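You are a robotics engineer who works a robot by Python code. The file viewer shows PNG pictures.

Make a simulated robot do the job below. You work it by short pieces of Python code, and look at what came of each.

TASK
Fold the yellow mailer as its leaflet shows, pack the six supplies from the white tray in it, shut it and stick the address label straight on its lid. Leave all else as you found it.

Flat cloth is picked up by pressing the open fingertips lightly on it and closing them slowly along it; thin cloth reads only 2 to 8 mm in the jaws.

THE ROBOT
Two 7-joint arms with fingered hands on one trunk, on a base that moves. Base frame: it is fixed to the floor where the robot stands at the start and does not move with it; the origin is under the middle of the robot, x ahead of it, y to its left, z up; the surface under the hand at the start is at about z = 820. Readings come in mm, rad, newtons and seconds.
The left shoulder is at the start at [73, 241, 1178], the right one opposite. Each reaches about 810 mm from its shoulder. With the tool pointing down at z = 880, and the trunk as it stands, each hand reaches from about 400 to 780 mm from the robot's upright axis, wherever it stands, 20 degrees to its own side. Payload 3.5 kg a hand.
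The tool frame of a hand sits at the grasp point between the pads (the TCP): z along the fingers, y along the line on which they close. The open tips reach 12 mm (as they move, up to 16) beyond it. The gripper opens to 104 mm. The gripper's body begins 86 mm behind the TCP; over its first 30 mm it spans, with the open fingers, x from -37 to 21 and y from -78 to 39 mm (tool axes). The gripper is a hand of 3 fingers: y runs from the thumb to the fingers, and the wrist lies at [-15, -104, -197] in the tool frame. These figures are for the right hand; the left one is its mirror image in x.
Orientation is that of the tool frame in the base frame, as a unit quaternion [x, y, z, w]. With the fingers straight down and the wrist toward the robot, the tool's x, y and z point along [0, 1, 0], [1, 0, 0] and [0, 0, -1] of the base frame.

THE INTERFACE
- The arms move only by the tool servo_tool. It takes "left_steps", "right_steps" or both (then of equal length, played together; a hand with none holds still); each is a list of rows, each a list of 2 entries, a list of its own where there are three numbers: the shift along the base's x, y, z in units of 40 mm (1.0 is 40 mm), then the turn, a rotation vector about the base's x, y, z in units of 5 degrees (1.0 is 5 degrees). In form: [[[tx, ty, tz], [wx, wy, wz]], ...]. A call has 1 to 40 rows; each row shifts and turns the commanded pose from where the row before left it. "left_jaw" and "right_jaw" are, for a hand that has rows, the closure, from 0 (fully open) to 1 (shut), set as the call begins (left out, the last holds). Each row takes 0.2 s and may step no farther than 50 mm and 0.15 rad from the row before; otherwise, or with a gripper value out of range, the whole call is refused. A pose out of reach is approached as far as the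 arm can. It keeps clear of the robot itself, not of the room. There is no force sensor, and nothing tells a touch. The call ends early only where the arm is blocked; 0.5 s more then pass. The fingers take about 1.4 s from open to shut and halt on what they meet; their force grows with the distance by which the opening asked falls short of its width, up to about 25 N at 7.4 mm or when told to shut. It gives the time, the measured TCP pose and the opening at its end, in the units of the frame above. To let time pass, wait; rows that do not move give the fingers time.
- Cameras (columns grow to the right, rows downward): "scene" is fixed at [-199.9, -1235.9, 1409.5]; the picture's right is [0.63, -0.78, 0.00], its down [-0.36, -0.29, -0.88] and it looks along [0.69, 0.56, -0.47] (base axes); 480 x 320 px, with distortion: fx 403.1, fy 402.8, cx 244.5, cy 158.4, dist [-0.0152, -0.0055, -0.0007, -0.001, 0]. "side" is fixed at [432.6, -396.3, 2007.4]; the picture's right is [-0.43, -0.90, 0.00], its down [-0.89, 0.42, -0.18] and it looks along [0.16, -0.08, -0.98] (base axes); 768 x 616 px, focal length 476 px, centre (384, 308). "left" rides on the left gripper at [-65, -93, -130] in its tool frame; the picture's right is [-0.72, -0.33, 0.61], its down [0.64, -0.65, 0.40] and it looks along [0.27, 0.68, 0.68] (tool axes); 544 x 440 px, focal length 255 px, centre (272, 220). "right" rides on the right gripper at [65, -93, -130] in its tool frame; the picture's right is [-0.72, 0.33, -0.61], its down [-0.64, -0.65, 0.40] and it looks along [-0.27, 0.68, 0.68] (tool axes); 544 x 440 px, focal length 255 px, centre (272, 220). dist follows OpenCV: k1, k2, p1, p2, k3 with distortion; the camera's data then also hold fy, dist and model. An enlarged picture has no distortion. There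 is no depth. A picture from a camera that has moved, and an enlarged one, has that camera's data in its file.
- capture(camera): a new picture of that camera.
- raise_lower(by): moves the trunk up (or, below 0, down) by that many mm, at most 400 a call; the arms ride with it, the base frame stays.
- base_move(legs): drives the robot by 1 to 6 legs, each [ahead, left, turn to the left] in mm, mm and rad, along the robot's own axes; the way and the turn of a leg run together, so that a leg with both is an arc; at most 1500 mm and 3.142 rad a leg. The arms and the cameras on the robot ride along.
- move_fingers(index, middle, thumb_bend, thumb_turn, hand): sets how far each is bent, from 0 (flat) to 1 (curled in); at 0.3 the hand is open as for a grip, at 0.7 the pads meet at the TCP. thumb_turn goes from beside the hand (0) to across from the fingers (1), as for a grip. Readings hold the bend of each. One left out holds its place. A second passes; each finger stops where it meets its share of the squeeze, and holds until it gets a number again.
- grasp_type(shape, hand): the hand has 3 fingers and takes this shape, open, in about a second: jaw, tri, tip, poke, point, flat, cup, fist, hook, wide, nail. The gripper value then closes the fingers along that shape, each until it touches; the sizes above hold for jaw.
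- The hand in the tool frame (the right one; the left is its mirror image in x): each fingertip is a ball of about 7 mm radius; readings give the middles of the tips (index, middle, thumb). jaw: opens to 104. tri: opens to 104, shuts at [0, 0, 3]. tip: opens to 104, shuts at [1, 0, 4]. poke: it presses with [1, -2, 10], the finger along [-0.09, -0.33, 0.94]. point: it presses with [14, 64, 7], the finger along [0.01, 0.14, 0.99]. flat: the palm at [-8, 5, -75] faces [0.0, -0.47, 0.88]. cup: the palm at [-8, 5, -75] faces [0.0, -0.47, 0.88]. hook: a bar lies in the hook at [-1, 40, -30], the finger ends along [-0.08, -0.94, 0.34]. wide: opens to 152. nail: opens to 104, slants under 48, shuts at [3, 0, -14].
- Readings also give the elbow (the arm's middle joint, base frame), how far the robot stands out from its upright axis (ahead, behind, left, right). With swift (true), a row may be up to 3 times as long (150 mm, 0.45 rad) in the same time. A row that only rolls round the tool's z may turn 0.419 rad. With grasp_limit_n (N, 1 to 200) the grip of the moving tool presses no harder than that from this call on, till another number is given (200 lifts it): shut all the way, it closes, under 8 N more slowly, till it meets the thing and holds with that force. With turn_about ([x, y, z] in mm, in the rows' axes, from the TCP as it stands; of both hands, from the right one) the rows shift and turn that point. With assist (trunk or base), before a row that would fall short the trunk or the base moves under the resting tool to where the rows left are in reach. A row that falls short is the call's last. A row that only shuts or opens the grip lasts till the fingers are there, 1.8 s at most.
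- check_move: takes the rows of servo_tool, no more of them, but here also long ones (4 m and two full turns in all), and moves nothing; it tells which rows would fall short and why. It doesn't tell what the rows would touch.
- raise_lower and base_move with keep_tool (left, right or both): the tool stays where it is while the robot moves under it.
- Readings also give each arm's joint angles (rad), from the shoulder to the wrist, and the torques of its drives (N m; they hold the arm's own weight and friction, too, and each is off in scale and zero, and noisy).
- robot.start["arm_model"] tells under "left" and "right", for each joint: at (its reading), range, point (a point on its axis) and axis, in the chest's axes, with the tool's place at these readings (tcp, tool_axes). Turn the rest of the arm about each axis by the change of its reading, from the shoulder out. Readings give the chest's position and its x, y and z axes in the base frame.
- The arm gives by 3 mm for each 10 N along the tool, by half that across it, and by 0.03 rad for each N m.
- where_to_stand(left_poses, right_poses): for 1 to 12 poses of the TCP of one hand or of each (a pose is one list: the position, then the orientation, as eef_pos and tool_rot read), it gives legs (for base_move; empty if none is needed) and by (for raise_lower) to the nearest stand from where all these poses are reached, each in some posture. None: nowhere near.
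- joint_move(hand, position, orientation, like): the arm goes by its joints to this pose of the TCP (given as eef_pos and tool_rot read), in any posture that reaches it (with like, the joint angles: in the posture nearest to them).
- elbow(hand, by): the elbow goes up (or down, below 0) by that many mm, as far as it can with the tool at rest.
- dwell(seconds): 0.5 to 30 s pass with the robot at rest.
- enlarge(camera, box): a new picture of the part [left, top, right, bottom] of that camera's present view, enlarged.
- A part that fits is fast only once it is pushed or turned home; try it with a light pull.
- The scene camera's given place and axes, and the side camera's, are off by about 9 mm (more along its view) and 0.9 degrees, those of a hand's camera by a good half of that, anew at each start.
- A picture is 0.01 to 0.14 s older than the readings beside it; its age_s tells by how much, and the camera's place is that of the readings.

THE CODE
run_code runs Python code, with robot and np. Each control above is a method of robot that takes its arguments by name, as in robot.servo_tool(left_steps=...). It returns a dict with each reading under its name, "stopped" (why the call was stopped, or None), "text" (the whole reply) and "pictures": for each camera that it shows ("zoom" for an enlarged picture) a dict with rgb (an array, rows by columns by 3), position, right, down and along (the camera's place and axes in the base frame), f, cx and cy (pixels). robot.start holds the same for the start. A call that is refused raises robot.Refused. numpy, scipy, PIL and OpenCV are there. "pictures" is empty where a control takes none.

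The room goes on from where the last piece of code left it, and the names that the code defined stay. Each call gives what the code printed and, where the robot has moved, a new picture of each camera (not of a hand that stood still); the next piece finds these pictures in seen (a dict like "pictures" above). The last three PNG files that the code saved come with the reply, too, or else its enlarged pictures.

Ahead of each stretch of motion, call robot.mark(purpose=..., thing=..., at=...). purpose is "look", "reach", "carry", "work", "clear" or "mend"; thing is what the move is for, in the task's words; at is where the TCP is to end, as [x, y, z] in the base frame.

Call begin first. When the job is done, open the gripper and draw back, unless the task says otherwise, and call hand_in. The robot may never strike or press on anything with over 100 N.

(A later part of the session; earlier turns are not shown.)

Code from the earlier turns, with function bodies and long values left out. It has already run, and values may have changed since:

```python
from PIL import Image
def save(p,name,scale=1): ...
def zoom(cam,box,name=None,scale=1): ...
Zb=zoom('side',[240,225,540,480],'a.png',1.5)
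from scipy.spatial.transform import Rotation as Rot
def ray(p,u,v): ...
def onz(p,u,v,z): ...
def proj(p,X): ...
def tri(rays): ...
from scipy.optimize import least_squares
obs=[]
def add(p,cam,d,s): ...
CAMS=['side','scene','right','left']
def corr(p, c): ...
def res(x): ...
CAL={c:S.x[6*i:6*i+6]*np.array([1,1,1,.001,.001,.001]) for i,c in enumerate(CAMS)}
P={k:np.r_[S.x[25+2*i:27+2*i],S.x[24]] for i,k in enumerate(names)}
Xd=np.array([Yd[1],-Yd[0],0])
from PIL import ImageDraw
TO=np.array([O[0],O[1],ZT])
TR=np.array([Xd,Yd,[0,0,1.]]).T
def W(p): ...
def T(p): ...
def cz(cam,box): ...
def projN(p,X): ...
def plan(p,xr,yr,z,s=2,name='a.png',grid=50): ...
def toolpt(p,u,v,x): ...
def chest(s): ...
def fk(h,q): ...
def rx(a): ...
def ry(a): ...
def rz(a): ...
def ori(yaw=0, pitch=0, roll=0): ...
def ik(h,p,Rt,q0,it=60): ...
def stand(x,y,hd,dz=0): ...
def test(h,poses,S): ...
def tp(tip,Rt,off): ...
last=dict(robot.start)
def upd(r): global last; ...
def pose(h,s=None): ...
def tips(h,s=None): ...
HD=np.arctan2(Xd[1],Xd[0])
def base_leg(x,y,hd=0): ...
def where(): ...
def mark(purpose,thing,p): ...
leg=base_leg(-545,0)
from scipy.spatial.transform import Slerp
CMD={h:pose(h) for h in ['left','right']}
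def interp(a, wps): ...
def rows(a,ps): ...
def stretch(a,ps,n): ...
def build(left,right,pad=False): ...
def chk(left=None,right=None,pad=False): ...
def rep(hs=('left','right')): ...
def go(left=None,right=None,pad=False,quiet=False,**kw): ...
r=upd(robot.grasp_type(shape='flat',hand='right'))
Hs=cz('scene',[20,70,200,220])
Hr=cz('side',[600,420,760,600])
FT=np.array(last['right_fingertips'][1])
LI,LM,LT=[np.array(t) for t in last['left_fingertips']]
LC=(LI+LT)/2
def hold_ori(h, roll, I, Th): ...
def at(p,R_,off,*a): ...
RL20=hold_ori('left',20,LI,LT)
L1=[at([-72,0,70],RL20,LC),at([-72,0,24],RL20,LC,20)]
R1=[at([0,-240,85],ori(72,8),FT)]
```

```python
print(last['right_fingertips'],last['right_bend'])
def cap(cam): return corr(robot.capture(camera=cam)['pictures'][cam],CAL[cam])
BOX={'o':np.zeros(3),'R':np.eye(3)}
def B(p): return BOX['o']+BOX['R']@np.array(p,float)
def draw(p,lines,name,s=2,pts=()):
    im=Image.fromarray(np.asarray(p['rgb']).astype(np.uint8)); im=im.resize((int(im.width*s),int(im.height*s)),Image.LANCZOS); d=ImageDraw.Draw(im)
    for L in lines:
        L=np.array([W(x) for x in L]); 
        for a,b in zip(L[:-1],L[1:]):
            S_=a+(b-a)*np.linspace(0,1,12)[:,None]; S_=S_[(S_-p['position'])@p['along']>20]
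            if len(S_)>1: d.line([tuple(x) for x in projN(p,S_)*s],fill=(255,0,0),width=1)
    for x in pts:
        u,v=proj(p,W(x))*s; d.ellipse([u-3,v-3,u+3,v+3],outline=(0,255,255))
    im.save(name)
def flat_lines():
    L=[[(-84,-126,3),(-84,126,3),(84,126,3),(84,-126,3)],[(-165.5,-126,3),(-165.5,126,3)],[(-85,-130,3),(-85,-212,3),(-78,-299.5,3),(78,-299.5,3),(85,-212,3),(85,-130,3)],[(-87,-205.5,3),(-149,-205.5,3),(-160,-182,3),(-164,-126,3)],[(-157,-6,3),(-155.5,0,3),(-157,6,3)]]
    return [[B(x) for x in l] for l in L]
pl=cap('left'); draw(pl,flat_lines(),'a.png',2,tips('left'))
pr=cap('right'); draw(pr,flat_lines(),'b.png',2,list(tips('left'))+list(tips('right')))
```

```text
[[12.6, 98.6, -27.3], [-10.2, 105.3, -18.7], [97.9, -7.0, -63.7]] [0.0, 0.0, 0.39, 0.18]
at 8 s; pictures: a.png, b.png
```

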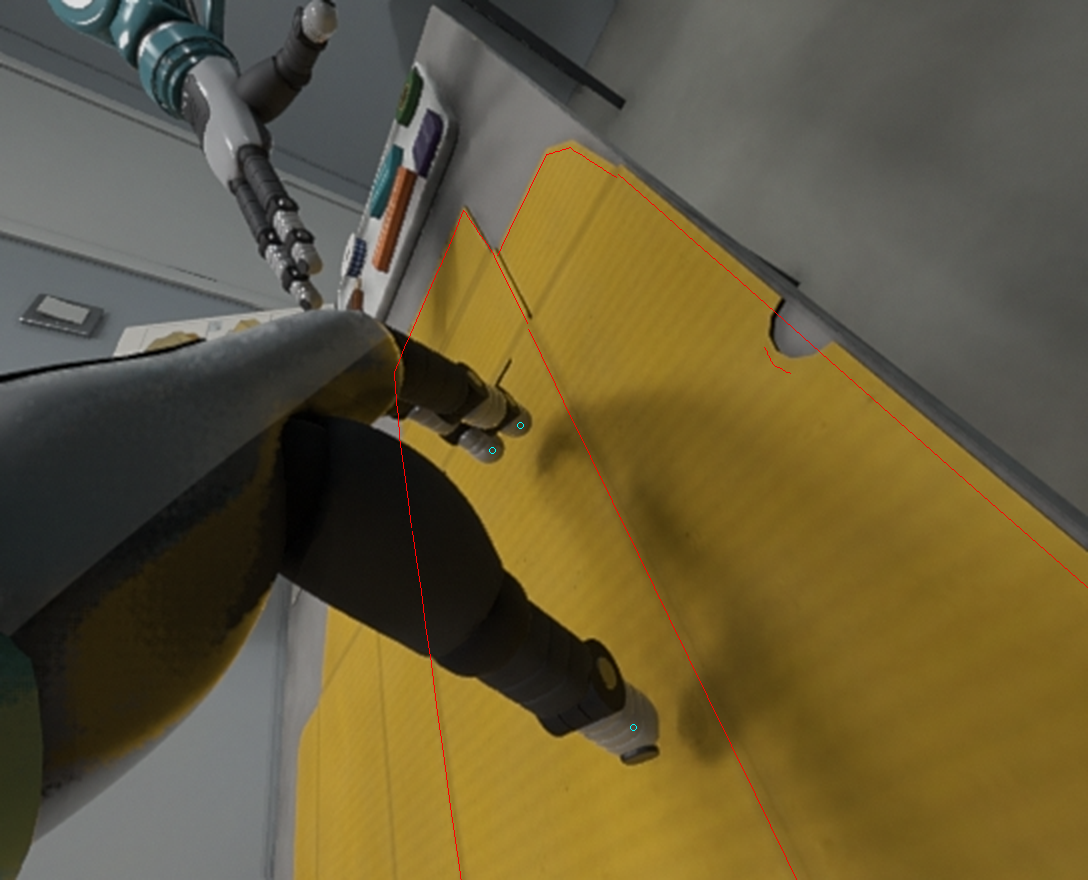

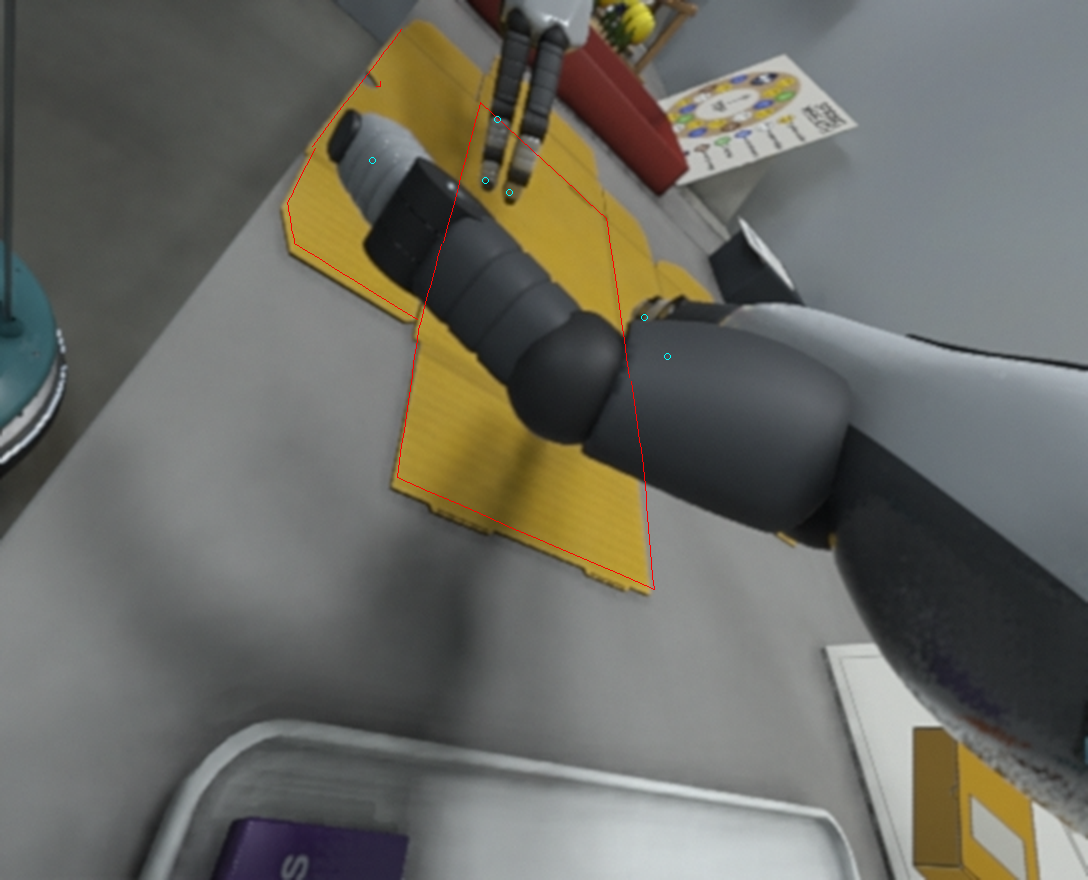

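```python
def raw(cam): return robot.capture(camera=cam)['pictures'][cam]
def rawz(cam,box): return robot.enlarge(camera=cam,box=box)['pictures']['zoom']
pl0=raw('left');pr0=raw('right')
add(pl0,'left',{'nR':(778,294),'nL':(833,343),'Rend_F':(464,207),'eRF1':(549,149),'eRF2':(574,141),'base_FR':(531,318),'sRF':(504,372)},2)
add(pr0,'right',{'Rend_F':(391,484),'Rend_B':(650,592),'eRF1':(282,208),'Rw2':(413,337)},2)
kobs=[]
def addk(p,cam,X,u,v,s,sig=1.2): kobs.append((W(X),p,cam,(u+.5)/s-.5,(v+.5)/s-.5,sig))
tl,tr_=tips('left'),tips('right')
addk(pl0,'left',tl[0],519,423,2);addk(pl0,'left',tl[1],489,448,2);addk(pl0,'left',tl[2],634,724,2,2)
addk(pl0,'left',tr_[2],319,20,2);addk(pl0,'left',tr_[0],308,262,2);addk(pl0,'left',tr_[1],311,299,2)
addk(pr0,'right',tl[0],488,183,2);addk(pr0,'right',tl[1],511,197,2)
S1=rawz('side',[400,370,570,480]); draw(corr(S1,CAL['side']),[],'a.png',1.5,list(tl)+list(tr_))
S2=rawz('scene',[90,130,190,200]); draw(corr(S2,CAL['scene']),[],'b.png',2,list(tl))
```

```text
at 8 s; pictures: a.png, b.png
```

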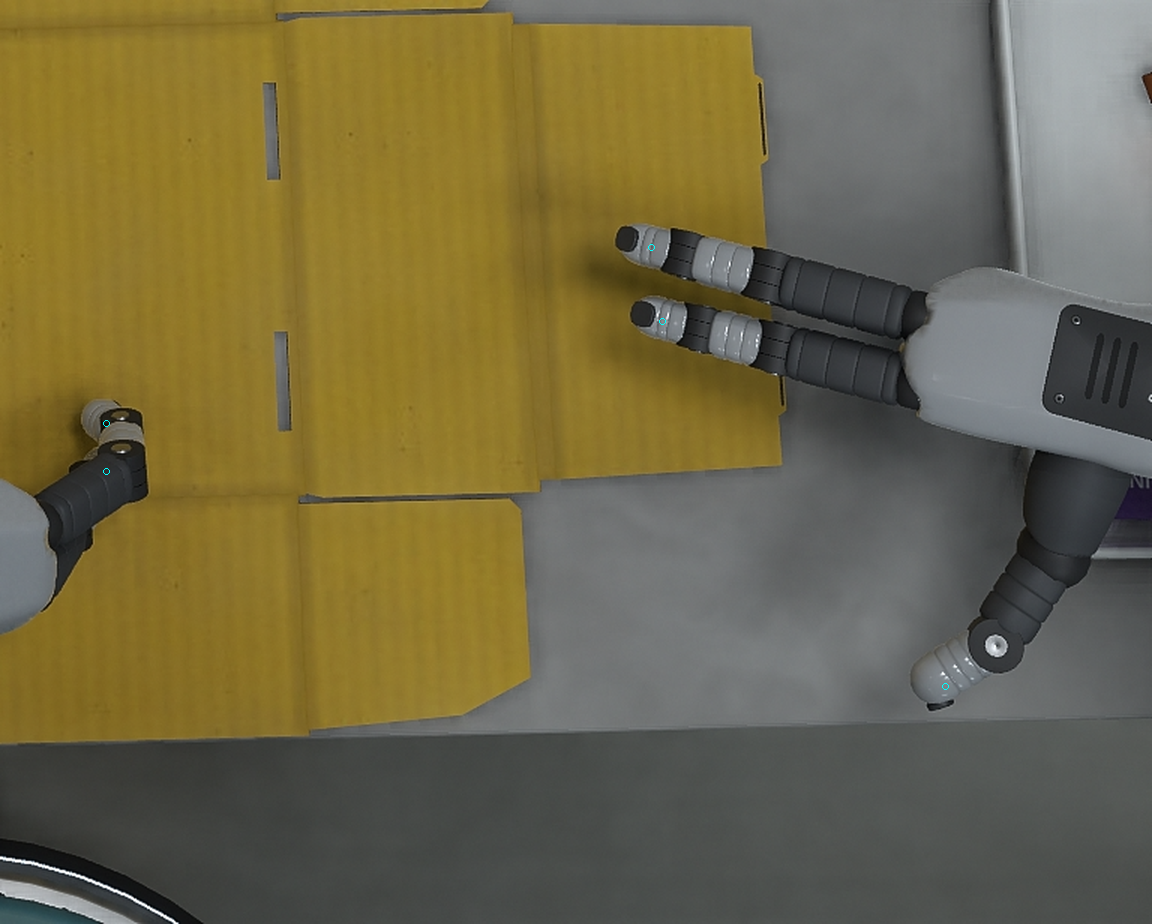

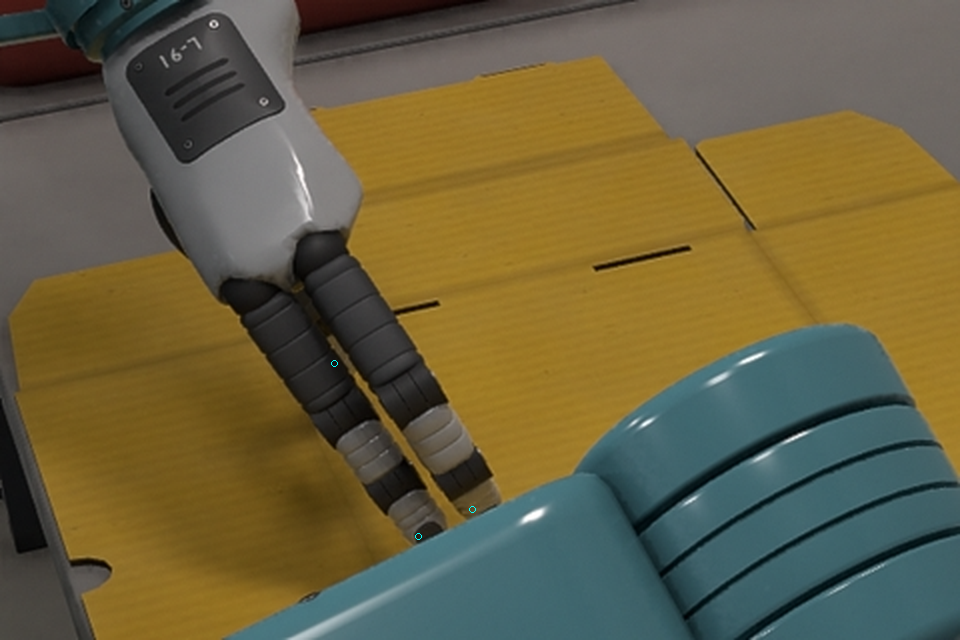

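```python
addk(S1,'side',tr_[1],641,244,1.5,3);addk(S1,'side',tr_[0],655,316,1.5,3);addk(S1,'side',tr_[2],937,678,1.5,3);addk(S1,'side',tl[1],103,420,1.5,3)
addk(S2,'scene',tl[0],421,529,2,4);addk(S2,'scene',tl[1],477,503,2,4)
add(S1,'side',{'Rend_F':(781,465),'Rend_B':(752,27),'eRF1':(530,678),'eRF2':(467,713),'Rw2':(540,491),'sRF':(282,381),'sRB':(271,131),'base_FR':(300,497)},1.5)
add(Zb,'side',{'nL':(567,877),'nR':(600,876)},1.5)
def BA(zprior=(823,6)):
    global CAL,P
    names=sorted({o[0] for o in obs})
    P0={k:onz(next(o[1] for o in obs if o[0]==k),*next(o[3:] for o in obs if o[0]==k),825) for k in names}
    sc=np.array([1,1,1,.001,.001,.001])
    def res(x):
        C={c:x[6*i:6*i+6]*sc for i,c in enumerate(CAMS)}
        z=x[24];P={k:np.r_[x[25+2*i:27+2*i],z] for i,k in enumerate(names)}
        r=[]
        for k,p,c,u,v in obs:
            sg=np.hypot(.7,p['f']/np.linalg.norm(P[k]-p['position'])*(0.6 if c in('left','right') else .2))
            r+=list((proj(corr(p,C[c]),P[k])-[u,v])/sg)
        for X,p,c,u,v,sg in kobs: r+=list((proj(corr(p,C[c]),X)-[u,v])/sg)
        for i,c in enumerate(CAMS): r+=list(x[6*i:6*i+6]/(np.array([5,5,8,9,9,9.])*(1 if i<2 else .55)))
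        r.append((z-zprior[0])/zprior[1]); return np.array(r)
    S=least_squares(res,np.r_[np.zeros(24),825,np.concatenate([P0[k][:2] for k in names])],loss='soft_l1')
    CAL={c:S.x[6*i:6*i+6]*sc for i,c in enumerate(CAMS)}
    P={k:np.r_[S.x[25+2*i:27+2*i],S.x[24]] for i,k in enumerate(names)}
    print(S.cost,S.x[:24].reshape(4,6),S.x[24],np.sqrt(np.diag(np.linalg.inv(S.jac.T@S.jac)))[24:27])
    print({k:T(P[k])[:2].round(1).tolist() for k in names})
BA()
```

```text
60.54388891337871 [[ -0.8  -1.6  -0.9  -3.5  -0.8   9.1]
 [  5.2  -2.9 -11.9   5.5   4.   10.1]
 [ -5.2   0.8  -0.5 -12.4  -3.6  -0.4]
 [  1.5   0.   -1.8  -2.1   4.5  -1.2]] 822.7740293329571 [0.9 1.2 1.3]
{'Lend_B': [77.0, 298.1], 'Lend_F': [-79.3, 298.4], 'LflapB': [253.8, 189.6], 'LflapF': [295.6, 189.7], 'Lw1': [83.0, 211.4], 'Lw2': [-86.4, 211.1], 'Rend_B': [75.8, -303.7], 'Rend_F': [-79.9, -303.2], 'RflapB': [239.0, -195.5], 'RflapF': [295.6, -195.7], 'Rw1': [82.9, -216.1], 'Rw2': [-86.9, -216.7], 'base_BL': [84.2, 125.5], 'base_BR': [83.4, -131.3], 'base_FL': [-86.6, 126.2], 'base_FR': [-87.2, -131.2], 'eRF1': [-151.5, -209.1], 'eRF2': [-162.4, -186.2], 'nL': [-168.4, 8.6], 'nR': [-168.8, -14.1], 'sLB': [43.0, 121.8], 'sLF': [-46.0, 121.9], 'sRB': [42.5, -126.4], 'sRF': [-46.6, -126.4]}
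at 8 s; pictures: none, as the robot has not moved
```

```python
sh=np.array([-1.3,-2.5,-2.7]); TO=TO+TR@sh
for h in CMD: CMD[h]=(CMD[h][0]-sh,CMD[h][1])
print(tips('left'),last['left_joint torques'])
mark('reach','mailer base',at([-71,2,9],RL20,LC)[0])
go([at([-71,2,14],RL20,LC,10),at([-71,2,8.5],RL20,LC,3)])
print(last['left_fingertips'],last['left_joint torques'])
```

```text
[[-72.1 -56.2  25. ]
 [-55.4 -56.5  29.7]
 [-71.8  61.1  25.1]] [8.43, 0.8, 3.98, 1.89, -0.13, 0.41, 0.16]
left tcp [-69.1   0.5  13.3] err [-0.3 -1.1  1.3] rot [-0.   0.1 -0.2] w 103.9 elbow [-213.   365.8  260.3] 
   tips [[-71.3, -58.3, 9.9], [-54.7, -58.0, 14.6], [-71.2, 60.6, 9.7]] q [1.361, 0.524, -1.663, 1.819, 0.942, -0.679, -0.148]
[[-6.3, 58.5, 2.9], [10.9, 59.1, 4.1], [-0.1, -60.2, 2.2]] [7.82, -0.24, 3.19, 1.44, -0.09, 0.16, 0.03]
at 9 s; pictures: scene, left, side
```

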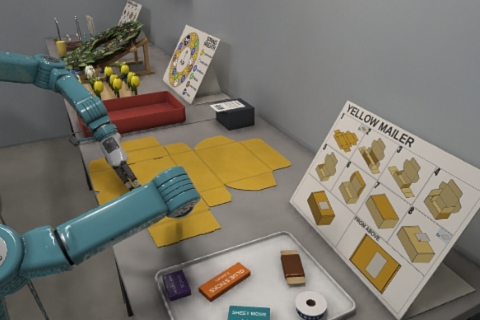

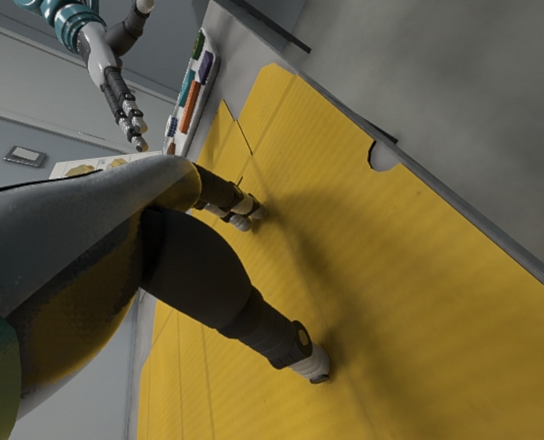

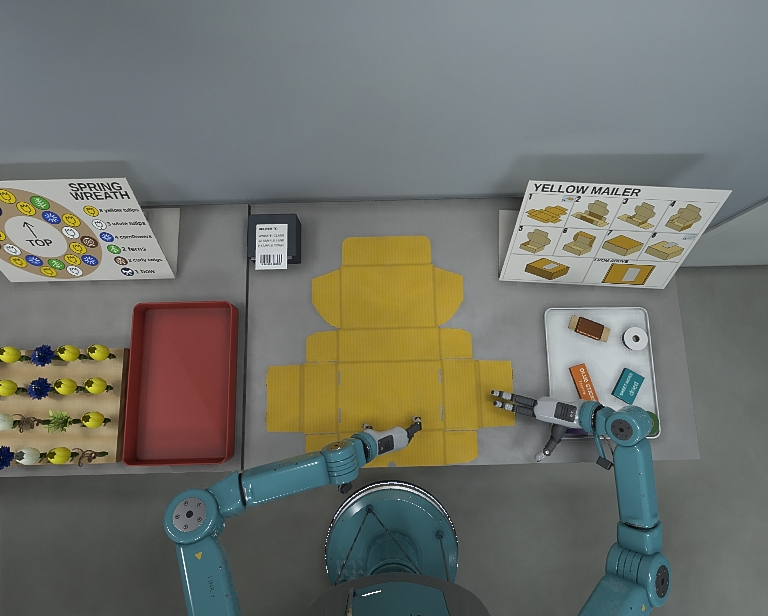

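```python
mark('work','yellow mailer',at([-200,2,4],RL20,LC)[0])
go([at([-76,2,7.5],RL20,LC,6),at([-150,2,7.5],RL20,LC,16)])
print(last['left_fingertips'],last['left_joint torques'])
plan(cz('side',[230,220,550,540]),(-320,420),(-330,330),3,1.4,'a.png')
```

```text
left tcp [-146.6   -0.5   10.9] err [ 1.3 -2.1 -0.1] rot [ 0.  -0.1 -0.2] w 103.3 elbow [-231.4  381.4  237.5] 
   tips [[-148.8, -59.3, 7.4], [-132.2, -59.0, 12.2], [-147.7, 59.9, 8.3]] q [1.25, 0.586, -1.644, 2.108, 0.651, -0.845, 0.094]
[[-6.3, 58.5, 2.9], [10.9, 59.1, 4.1], [1.2, -60.5, 1.6]] [5.04, -0.17, 0.81, 1.82, 1.23, -0.04, 0.22]
at 11 s; pictures: scene, left, side, a.png
```

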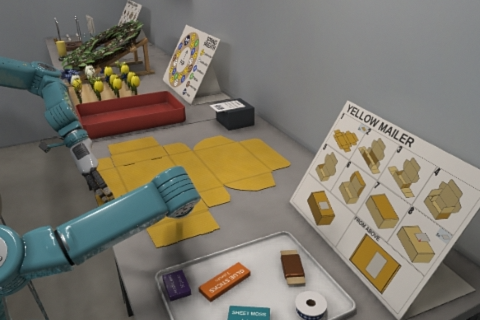

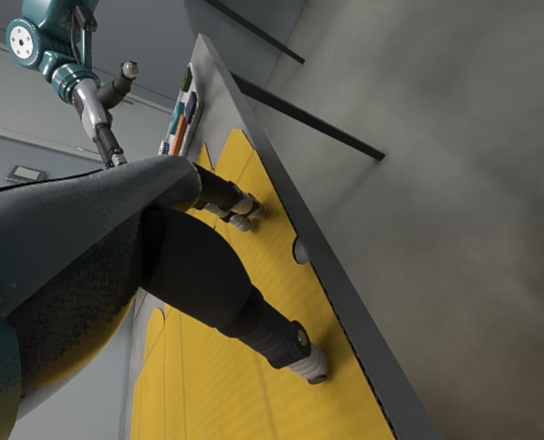

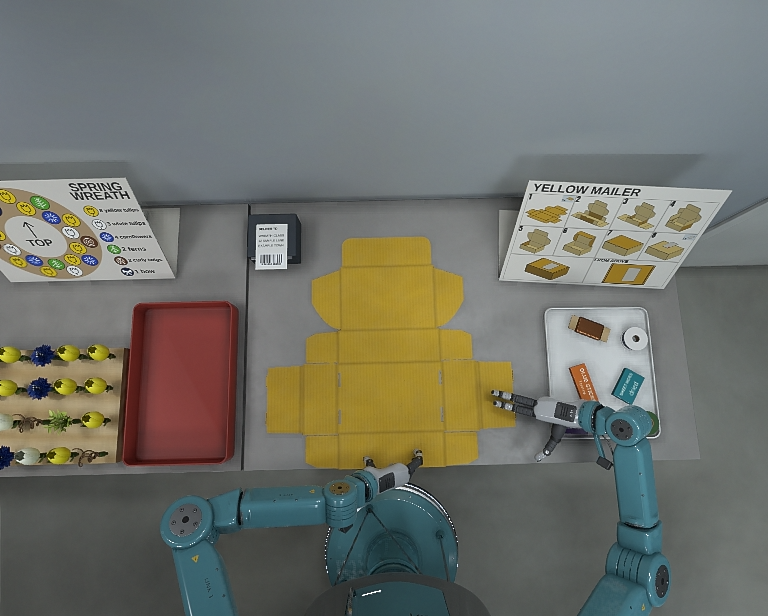

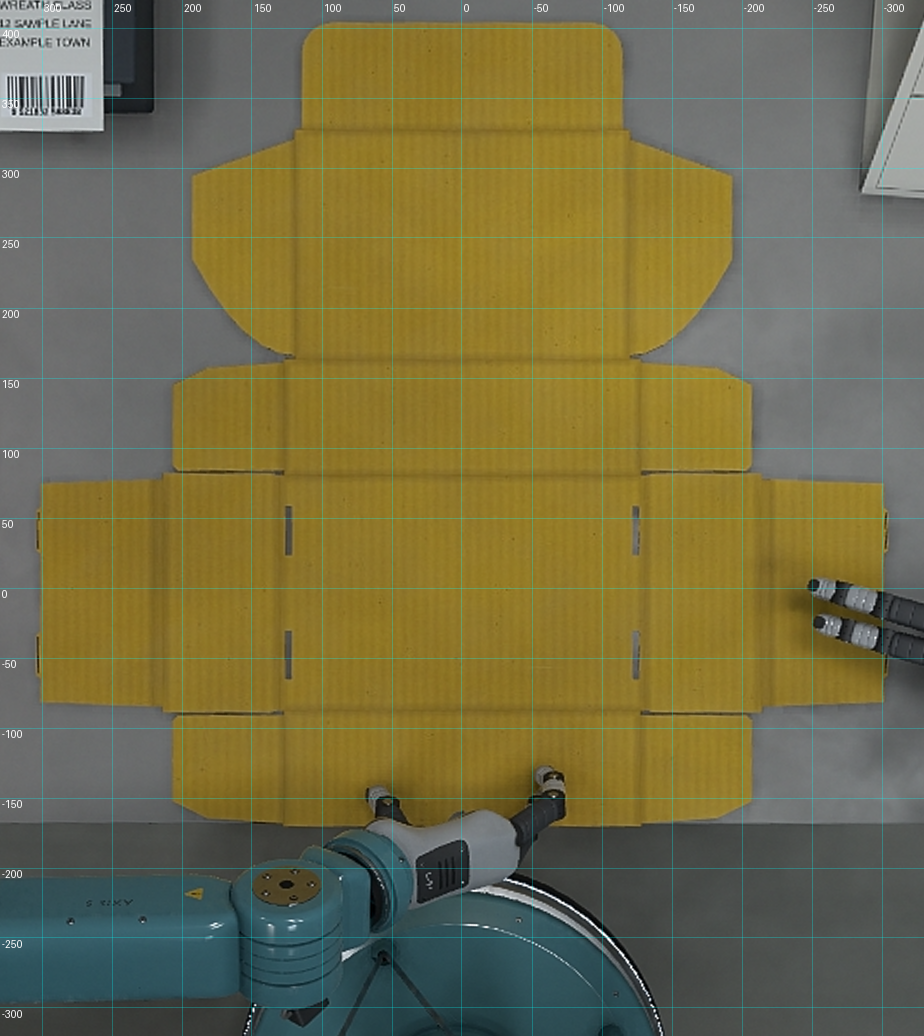

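```python
mark('mend','yellow mailer',at([-74,2,4],RL20,LC)[0])
go([at([-140,2,17],RL20,LC,20),at([-80,2,17],RL20,LC,30),at([-74,2,11],RL20,LC,8),at([-74,2,4.5],RL20,LC,3.5)])
print(last['left_fingertips'],last['left_joint torques'])
mark('work','yellow mailer',at([-200,2,2],RL20,LC)[0])
go([at([-99,2,4],RL20,LC,6)])
print(last['left_fingertips'],last['left_joint torques'])
plan(cz('side',[230,220,550,540]),(-320,420),(-330,330),3,1.2,'a.png')
```

```text
left tcp [-73.5  -0.5  11.5] err [-1.6 -2.1  3.5] rot [-0.2  0.1  0.1] w 102.9 elbow [-215.3  367.4  256. ] 
   tips [[-74.3, -58.8, 8.0], [-58.9, -59.0, 13.0], [-75.6, 60.3, 9.1]] q [1.347, 0.529, -1.651, 1.833, 0.925, -0.688, -0.14]
[[-5.3, 58.0, 3.5], [10.9, 59.1, 4.1], [0.6, -60.9, 1.0]] [6.65, -0.09, 2.21, 0.6, -0.1, -0.14, 0.17]
left tcp [-95.9  -1.1  11.8] err [ 0.9 -2.7  4.3] rot [-0.  -0.3 -0.3] w 97.2 elbow [-219.3  372.2  250.5] 
   tips [[-98.6, -60.2, 9.3], [-81.7, -59.7, 13.2], [-96.8, 58.2, 9.3]] q [1.323, 0.548, -1.651, 1.925, 0.826, -0.733, -0.051]
[[-6.3, 58.8, 2.0], [10.9, 59.1, 4.1], [1.3, -59.4, 1.5]] [5.01, 0.19, 0.51, 1.75, 1.3, -0.26, 0.38]
at 14 s; pictures: scene, left, side, a.png
```

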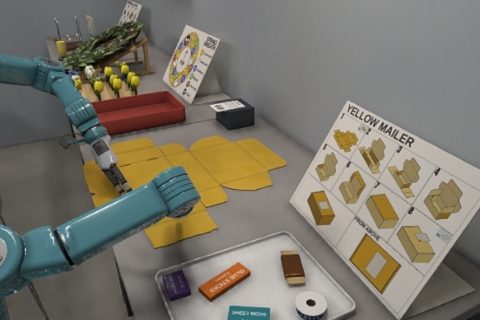

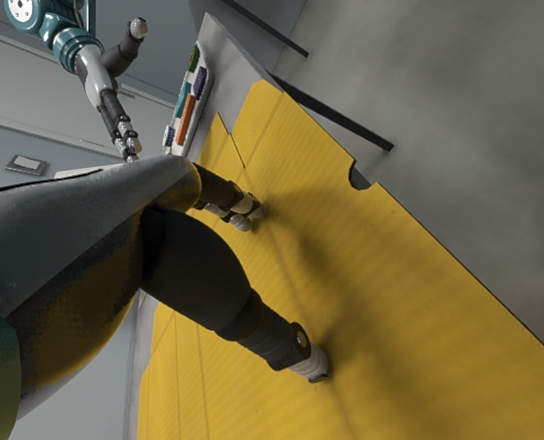

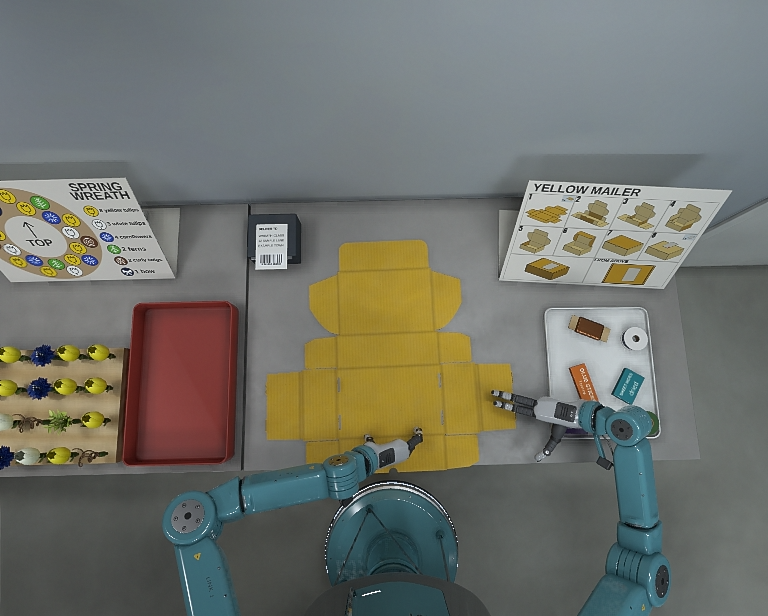

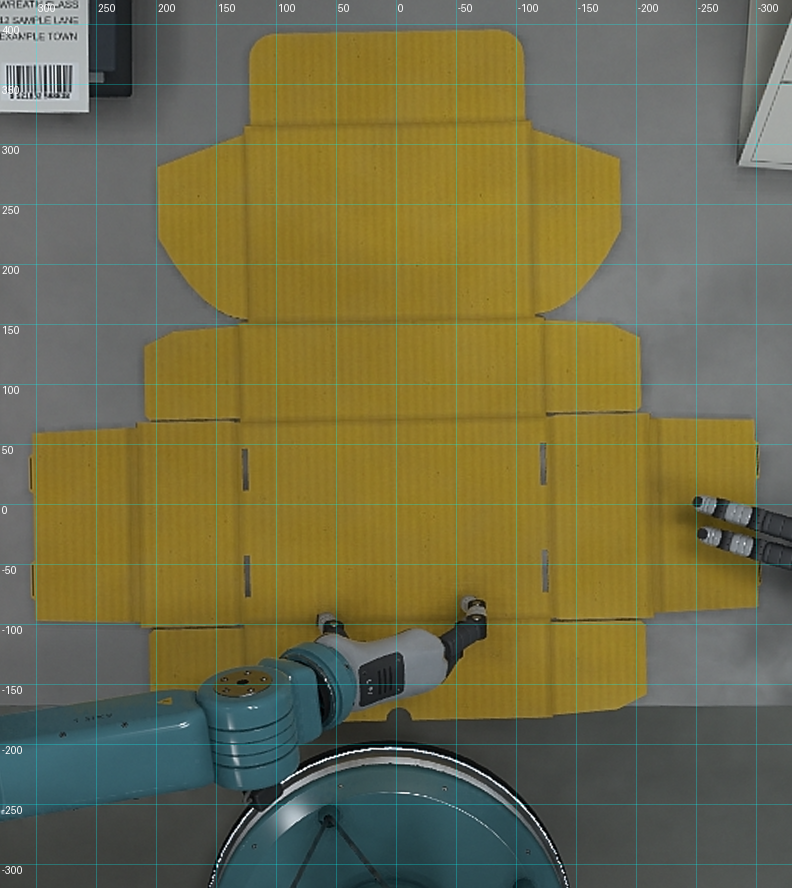

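```python
RL20b=rx(0.6)@RL20
mark('work','yellow mailer',at([-130,2,3],RL20,LC)[0])
go([at([-130,2,2.5],RL20b,LC,6)])
print(last['left_fingertips'],last['left_joint torques'])
plan(cz('side',[230,220,550,540]),(-320,420),(-330,330),3,1.2,'a.png')
```

```text
left tcp [-124.7   -2.5   14.1] err [ 3.2 -4.   8.1] rot [-0.8 -0.7 -0.1] w 95.6 elbow [-227.8  376.3  239. ] 
   tips [[-125.6, -55.7, 9.6], [-110.3, -61.0, 15.8], [-128.9, 57.8, 10.7]] q [1.271, 0.571, -1.634, 2.037, 0.709, -0.803, 0.04]
[[-5.3, 52.9, 4.5], [10.9, 59.1, 4.1], [-1.9, -60.5, 1.0]] [1.99, 1.87, -1.85, 1.76, 1.95, -0.89, 0.21]
at 17 s; pictures: scene, left, side, a.png
```

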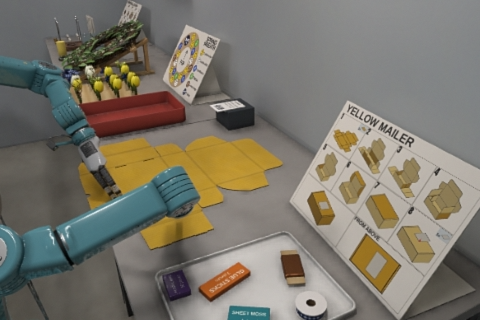

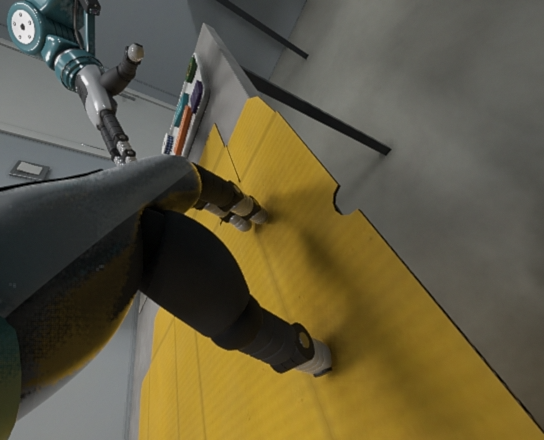

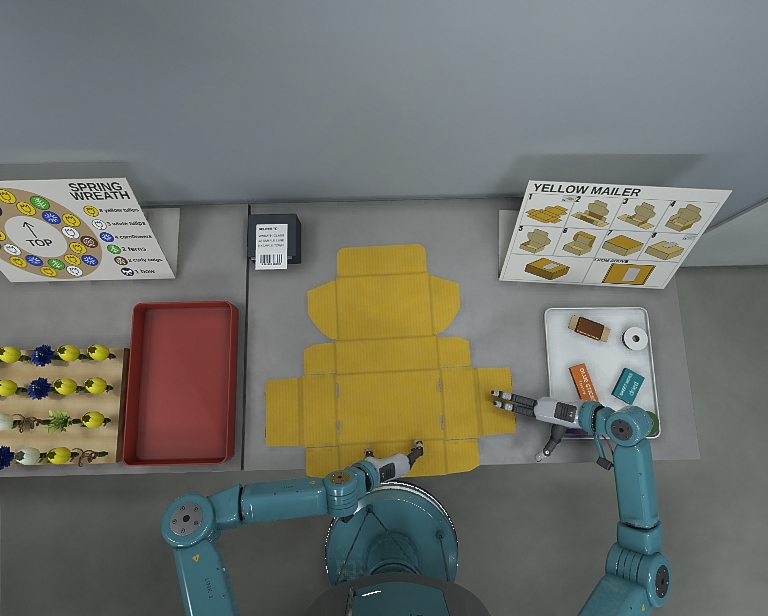

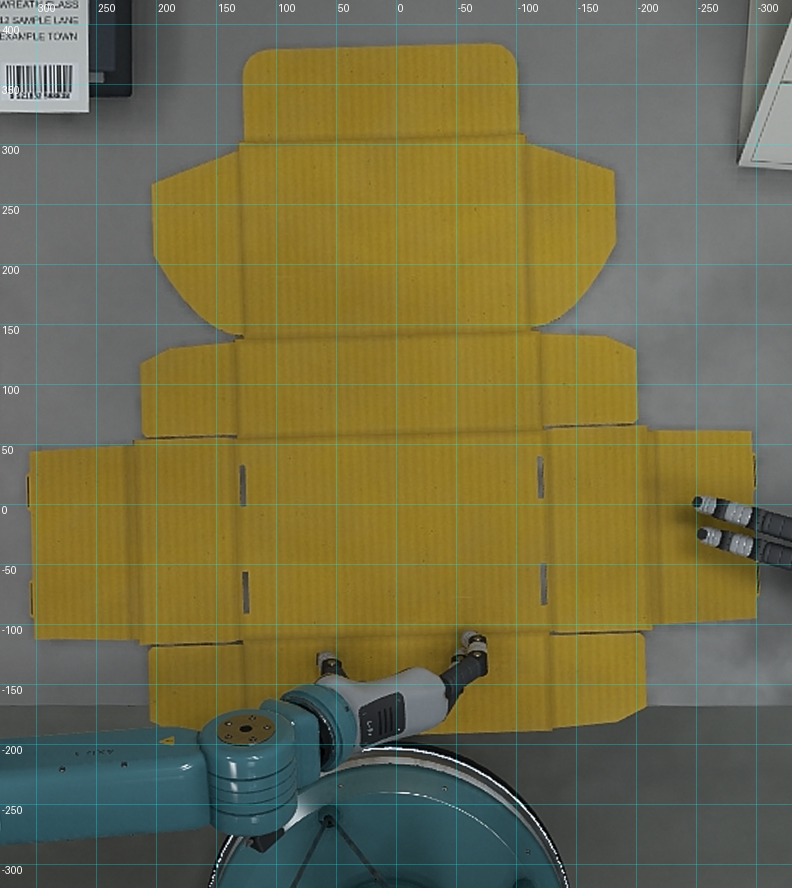

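```python
BOX={'o':np.array([-25.5,4,0.]),'R':rz(1.6)}
def Bo(R_): return BOX['R']@R_
RL8=Bo(hold_ori('left',8,LI,LT))
L=[at([-128,2,20],RL20,LC,10),at(B([5,0,22]),RL8,LC,35),at(B([20,0,13]),RL8,LC,15),at(B([20,0,6]),RL8,LC,3.5)]
Rr=[at([-150,-170,85],ori(62,14),FT),at([-212,-90,45],ori(55,22),FT),at([-208,-55,-17],ori(52,27),FT,25),at(B([-155,-38,-17]),ori(50,27),FT,15)]
if chk(L,Rr):
    mark('reach','mailer front wall',Rr[-1][0]); go(L,Rr)
print(last['left_fingertips'],last['right_fingertips'])
```

```text
17 rows: every row is in reach
left tcp [-2.7  1.8 13.1] err [-0.1 -2.4  4.2] rot [-0.5 -0.1 -0.2] w 102.3 elbow [-195.1  325.3  264.5] 
   tips [[-3.9, -56.1, 10.5], [12.9, -54.8, 11.8], [-7.4, 62.3, 10.3]] q [1.393, 0.377, -1.573, 1.346, 1.587, -0.75, -0.684]
right tcp [-242.5  -96.8  -81. ] err [-0.5  0.3  0.5] rot [-0.2 -0.1 -0.1] w 125.5 elbow [-588.1 -374.   115.5] 
   tips [[-203.7, -30.8, -12.0], [-179.9, -37.9, -16.6], [-340.2, -60.4, -27.7]] q [-0.386, 0.497, -0.33, 2.117, 1.002, -0.468, -0.881]
[[-6.2, 57.5, 3.1], [10.7, 57.6, 4.2], [-0.1, -60.8, 1.3]] [[12.6, 98.6, -27.3], [-10.2, 105.3, -18.7], [97.9, -7.0, -63.7]]
at 23 s; pictures: scene, right, left, side
```

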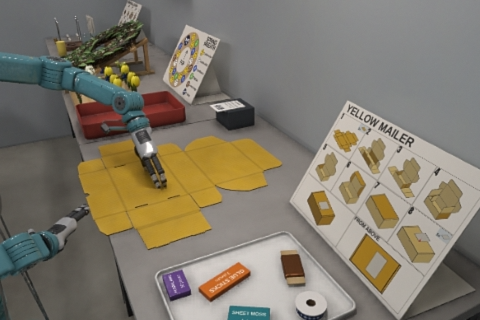

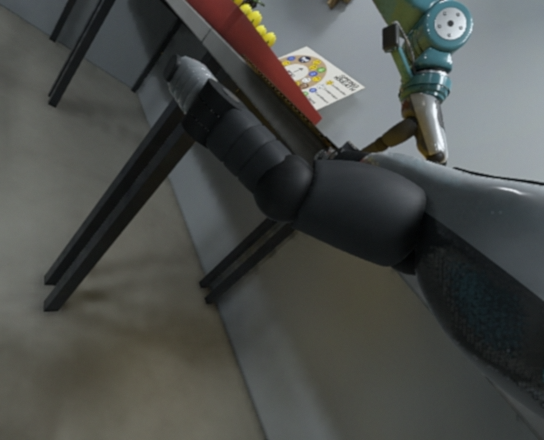

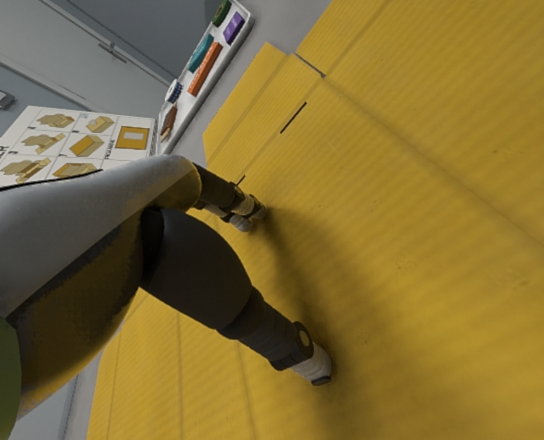

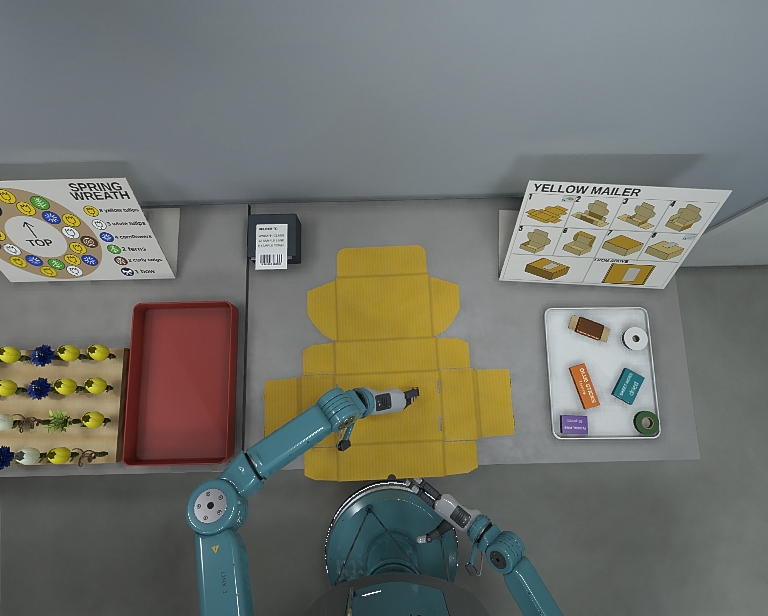

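```python
def hinge(pt,ax,a):
    Rm=Rot.from_rotvec(np.array(ax,float)*np.radians(a)).as_matrix(); pt=np.array(pt,float)
    M=np.eye(4);M[:3,:3]=Rm;M[:3,3]=pt-Rm@pt;return M
ANG=dict(F=0,Bk=0,lid=0,tuck=0,eFR=0,eFL=0,eBR=0,eBL=0,sR=0,sL=0,r1R=0,r2R=0,r1L=0,r2L=0,fR=0,fL=0)
def frames(A):
    h=1.5;M={'base':np.eye(4)}
    M['F']=hinge([-84,0,h],[0,1,0],A['F']);M['Bk']=hinge([84,0,h],[0,-1,0],A['Bk'])
    M['lid']=M['Bk']@hinge([166,0,h],[0,-1,0],A['lid']);M['tuck']=M['lid']@hinge([329.5,0,h],[0,-1,0],A['tuck'])
    for n,s in(('L',1),('R',-1)):
        M['eF'+n]=M['F']@hinge([0,s*127,h],[s,0,0],A['eF'+n]);M['eB'+n]=M['Bk']@hinge([0,s*127,h],[s,0,0],A['eB'+n])
        M['s'+n]=hinge([0,s*130.5,h],[s,0,0],A['s'+n]);M['r1'+n]=M['s'+n]@hinge([0,s*213.3,h],[s,0,0],A['r1'+n]);M['r2'+n]=M['r1'+n]@hinge([0,s*220,h],[s,0,0],A['r2'+n])
        M['f'+n]=M['lid']@hinge([0,s*120,h],[s,0,0],A['f'+n])
    return M
POLY={'base':[(-84,-130),(-84,130),(84,130),(84,-130)],'F':[(-84,-127),(-166,-127),(-166,127),(-84,127)],'Bk':[(84,-127),(166,-127),(166,127),(84,127)],'lid':[(166,-120),(330,-120),(330,120),(166,120)],
'tuck':[(330,-114),(392,-114),(402,-109),(406,-98),(406,98),(402,109),(392,114),(330,114)]}
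for n,s in(('L',1),('R',-1)):
    e=[(87,127),(87,206),(149,206),(160.5,183),(164,127)]
    POLY['eB'+n]=[(x,s*y) for x,y in e];POLY['eF'+n]=[(-x,s*y) for x,y in e]
    POLY['s'+n]=[(-85,s*130.5),(-85,s*213.3),(85,s*213.3),(85,s*130.5)];POLY['r1'+n]=[(-81,s*213.3),(-81,s*220),(81,s*220),(81,s*213.3)];POLY['r2'+n]=[(-81,s*220),(-78,s*301),(78,s*301),(81,s*220)]
    POLY['f'+n]=[(x,s*y) for x,y in[(169,120),(172,137),(184,155),(205,173),(238,193),(297,193),(323,120)]]
def PP(panel,x,y,z=1.5,A=None):
    return B((frames(A or ANG)[panel]@[x,y,z,1])[:3])
def lines(A=None,only=None):
    M=frames(A or ANG)
    return [[B((M[k]@[x,y,1.5,1])[:3]) for x,y in v+v[:1]] for k,v in POLY.items() if not only or k in only]
def fitbox(ob,free=(),pose=True,tilt=False):
    # ob: (picture,scale,panel,x,y,u,v)
    o0=BOX['o'].copy();y0=np.degrees(np.arctan2(BOX['R'][1,0],BOX['R'][0,0]))
    def setx(x):
        i=0
        if pose:
            BOX['o']=np.array([x[0],x[1],x[3] if tilt else 0]);BOX['R']=rz(x[2])@(ry(x[4])@rx(x[5]) if tilt else np.eye(3));i=6 if tilt else 3
        for k,v in zip(free,x[i:]):ANG[k]=float(v)
    def res(x):
        setx(x);return np.concatenate([(proj(p,W(PP(k,a,b)))-[u/s,v/s])*np.linalg.norm(W(PP(k,a,b))-p['position'])/p['f'] for p,s,k,a,b,u,v in ob])
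    x0=([o0[0],o0[1],y0]+([0,0,0] if tilt else []) if pose else [])+[ANG[k] for k in free]
    S=least_squares(res,np.array(x0,float)+1e-3);setx(S.x);print('fit',S.x,'res',res(S.x))
VS=[230,220,550,540]
ps=cz('side',VS); draw(ps,lines(),'a.png',1.8,list(tips('right')))
```

```text
at 23 s; pictures: a.png
```

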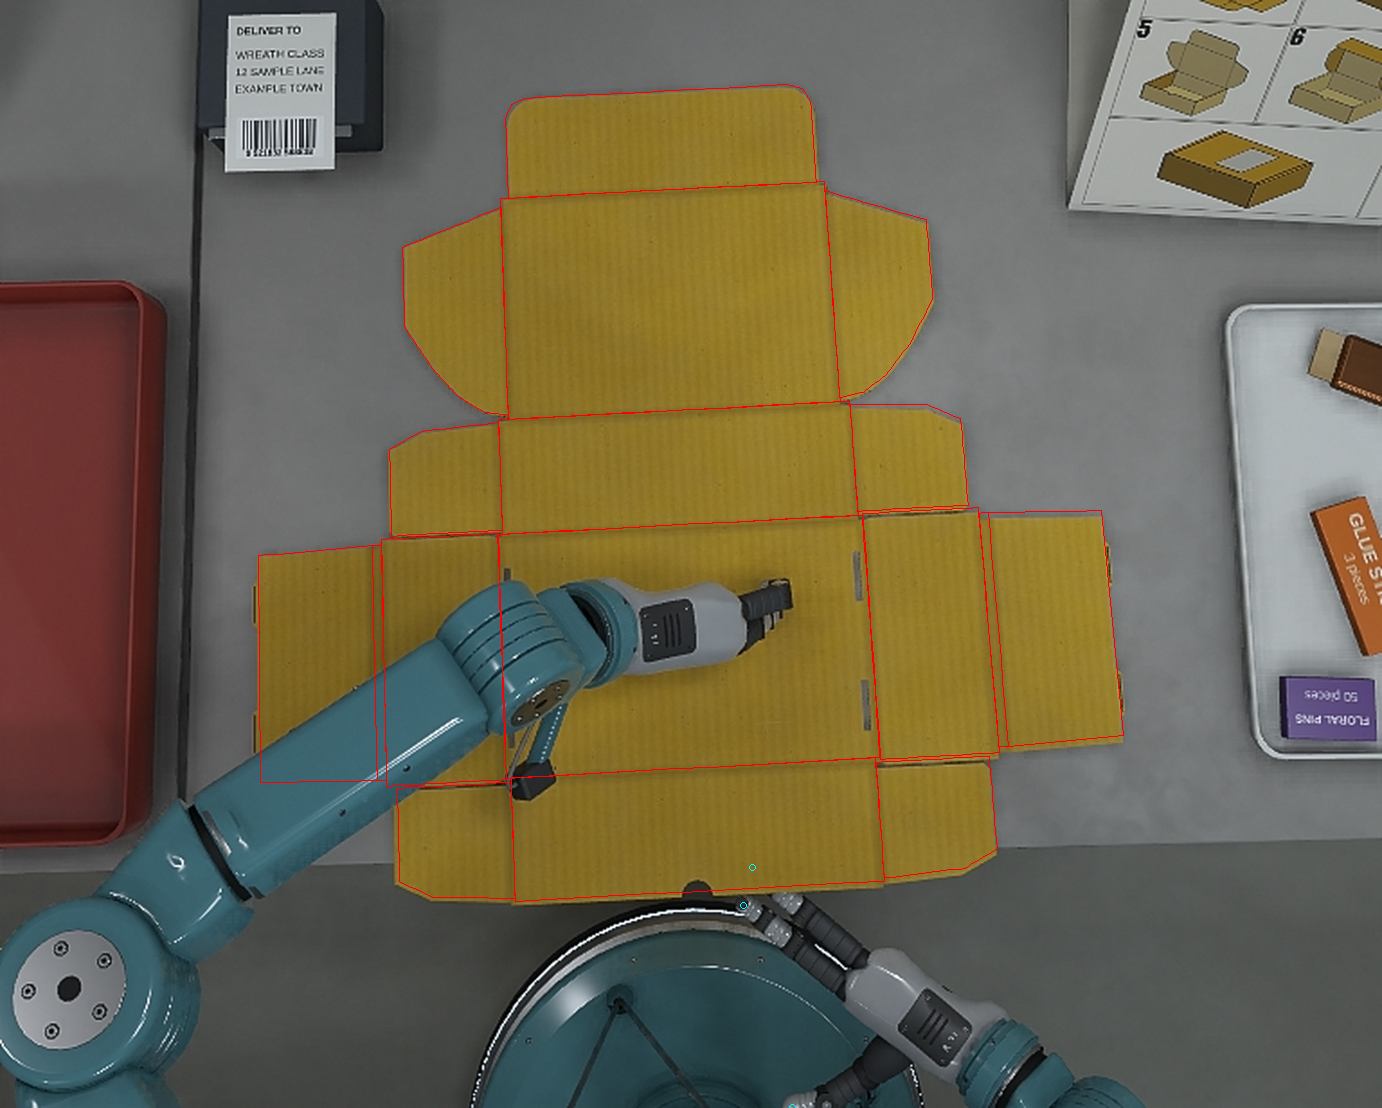

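```python
BOX={'o':np.array([-28,4,0.]),'R':rz(1.45)}
def fw(th,r,y=-38):
    t=np.radians(th);return B([-84-r*np.cos(t)-8.5*np.sin(t),y,1.5+r*np.sin(t)-8.5*np.cos(t)])
def fwp(th,v=14): return at(fw(th,np.interp(th,[0,20,70],[70,69,62])),ori(50,np.interp(th,[0,120],[27,10])),FT,v)
Rr=[fwp(t) for t in range(0,113,8)]
if chk(None,Rr):
    mark('work','mailer front wall',Rr[-1][0]); go(None,Rr)
VC=[60,90,300,260]
ANG['F']=112
draw(cz('scene',VC),lines(),'a.png',2.2,list(tips('right')))
print(last['right_fingertips'])
```

```text
15 rows: every row is in reach
right tcp [-170.2 -105.9   24. ] err [-2.7 -0.3  0.5] rot [ 0.1 -0.3  0.1] w 125.4 elbow [-472.1 -334.7   69.5] 
   tips [[-121.4, -27.7, 70.2], [-104.6, -27.6, 70.2], [-257.9, -57.8, 84.8]] q [0.054, 0.335, -0.255, 2.354, 0.646, -1.342, -0.332]
[[12.6, 98.6, -27.3], [-0.2, 109.2, -25.2], [97.9, -7.0, -63.7]]
at 27 s; pictures: scene, right, left, side, a.png
```

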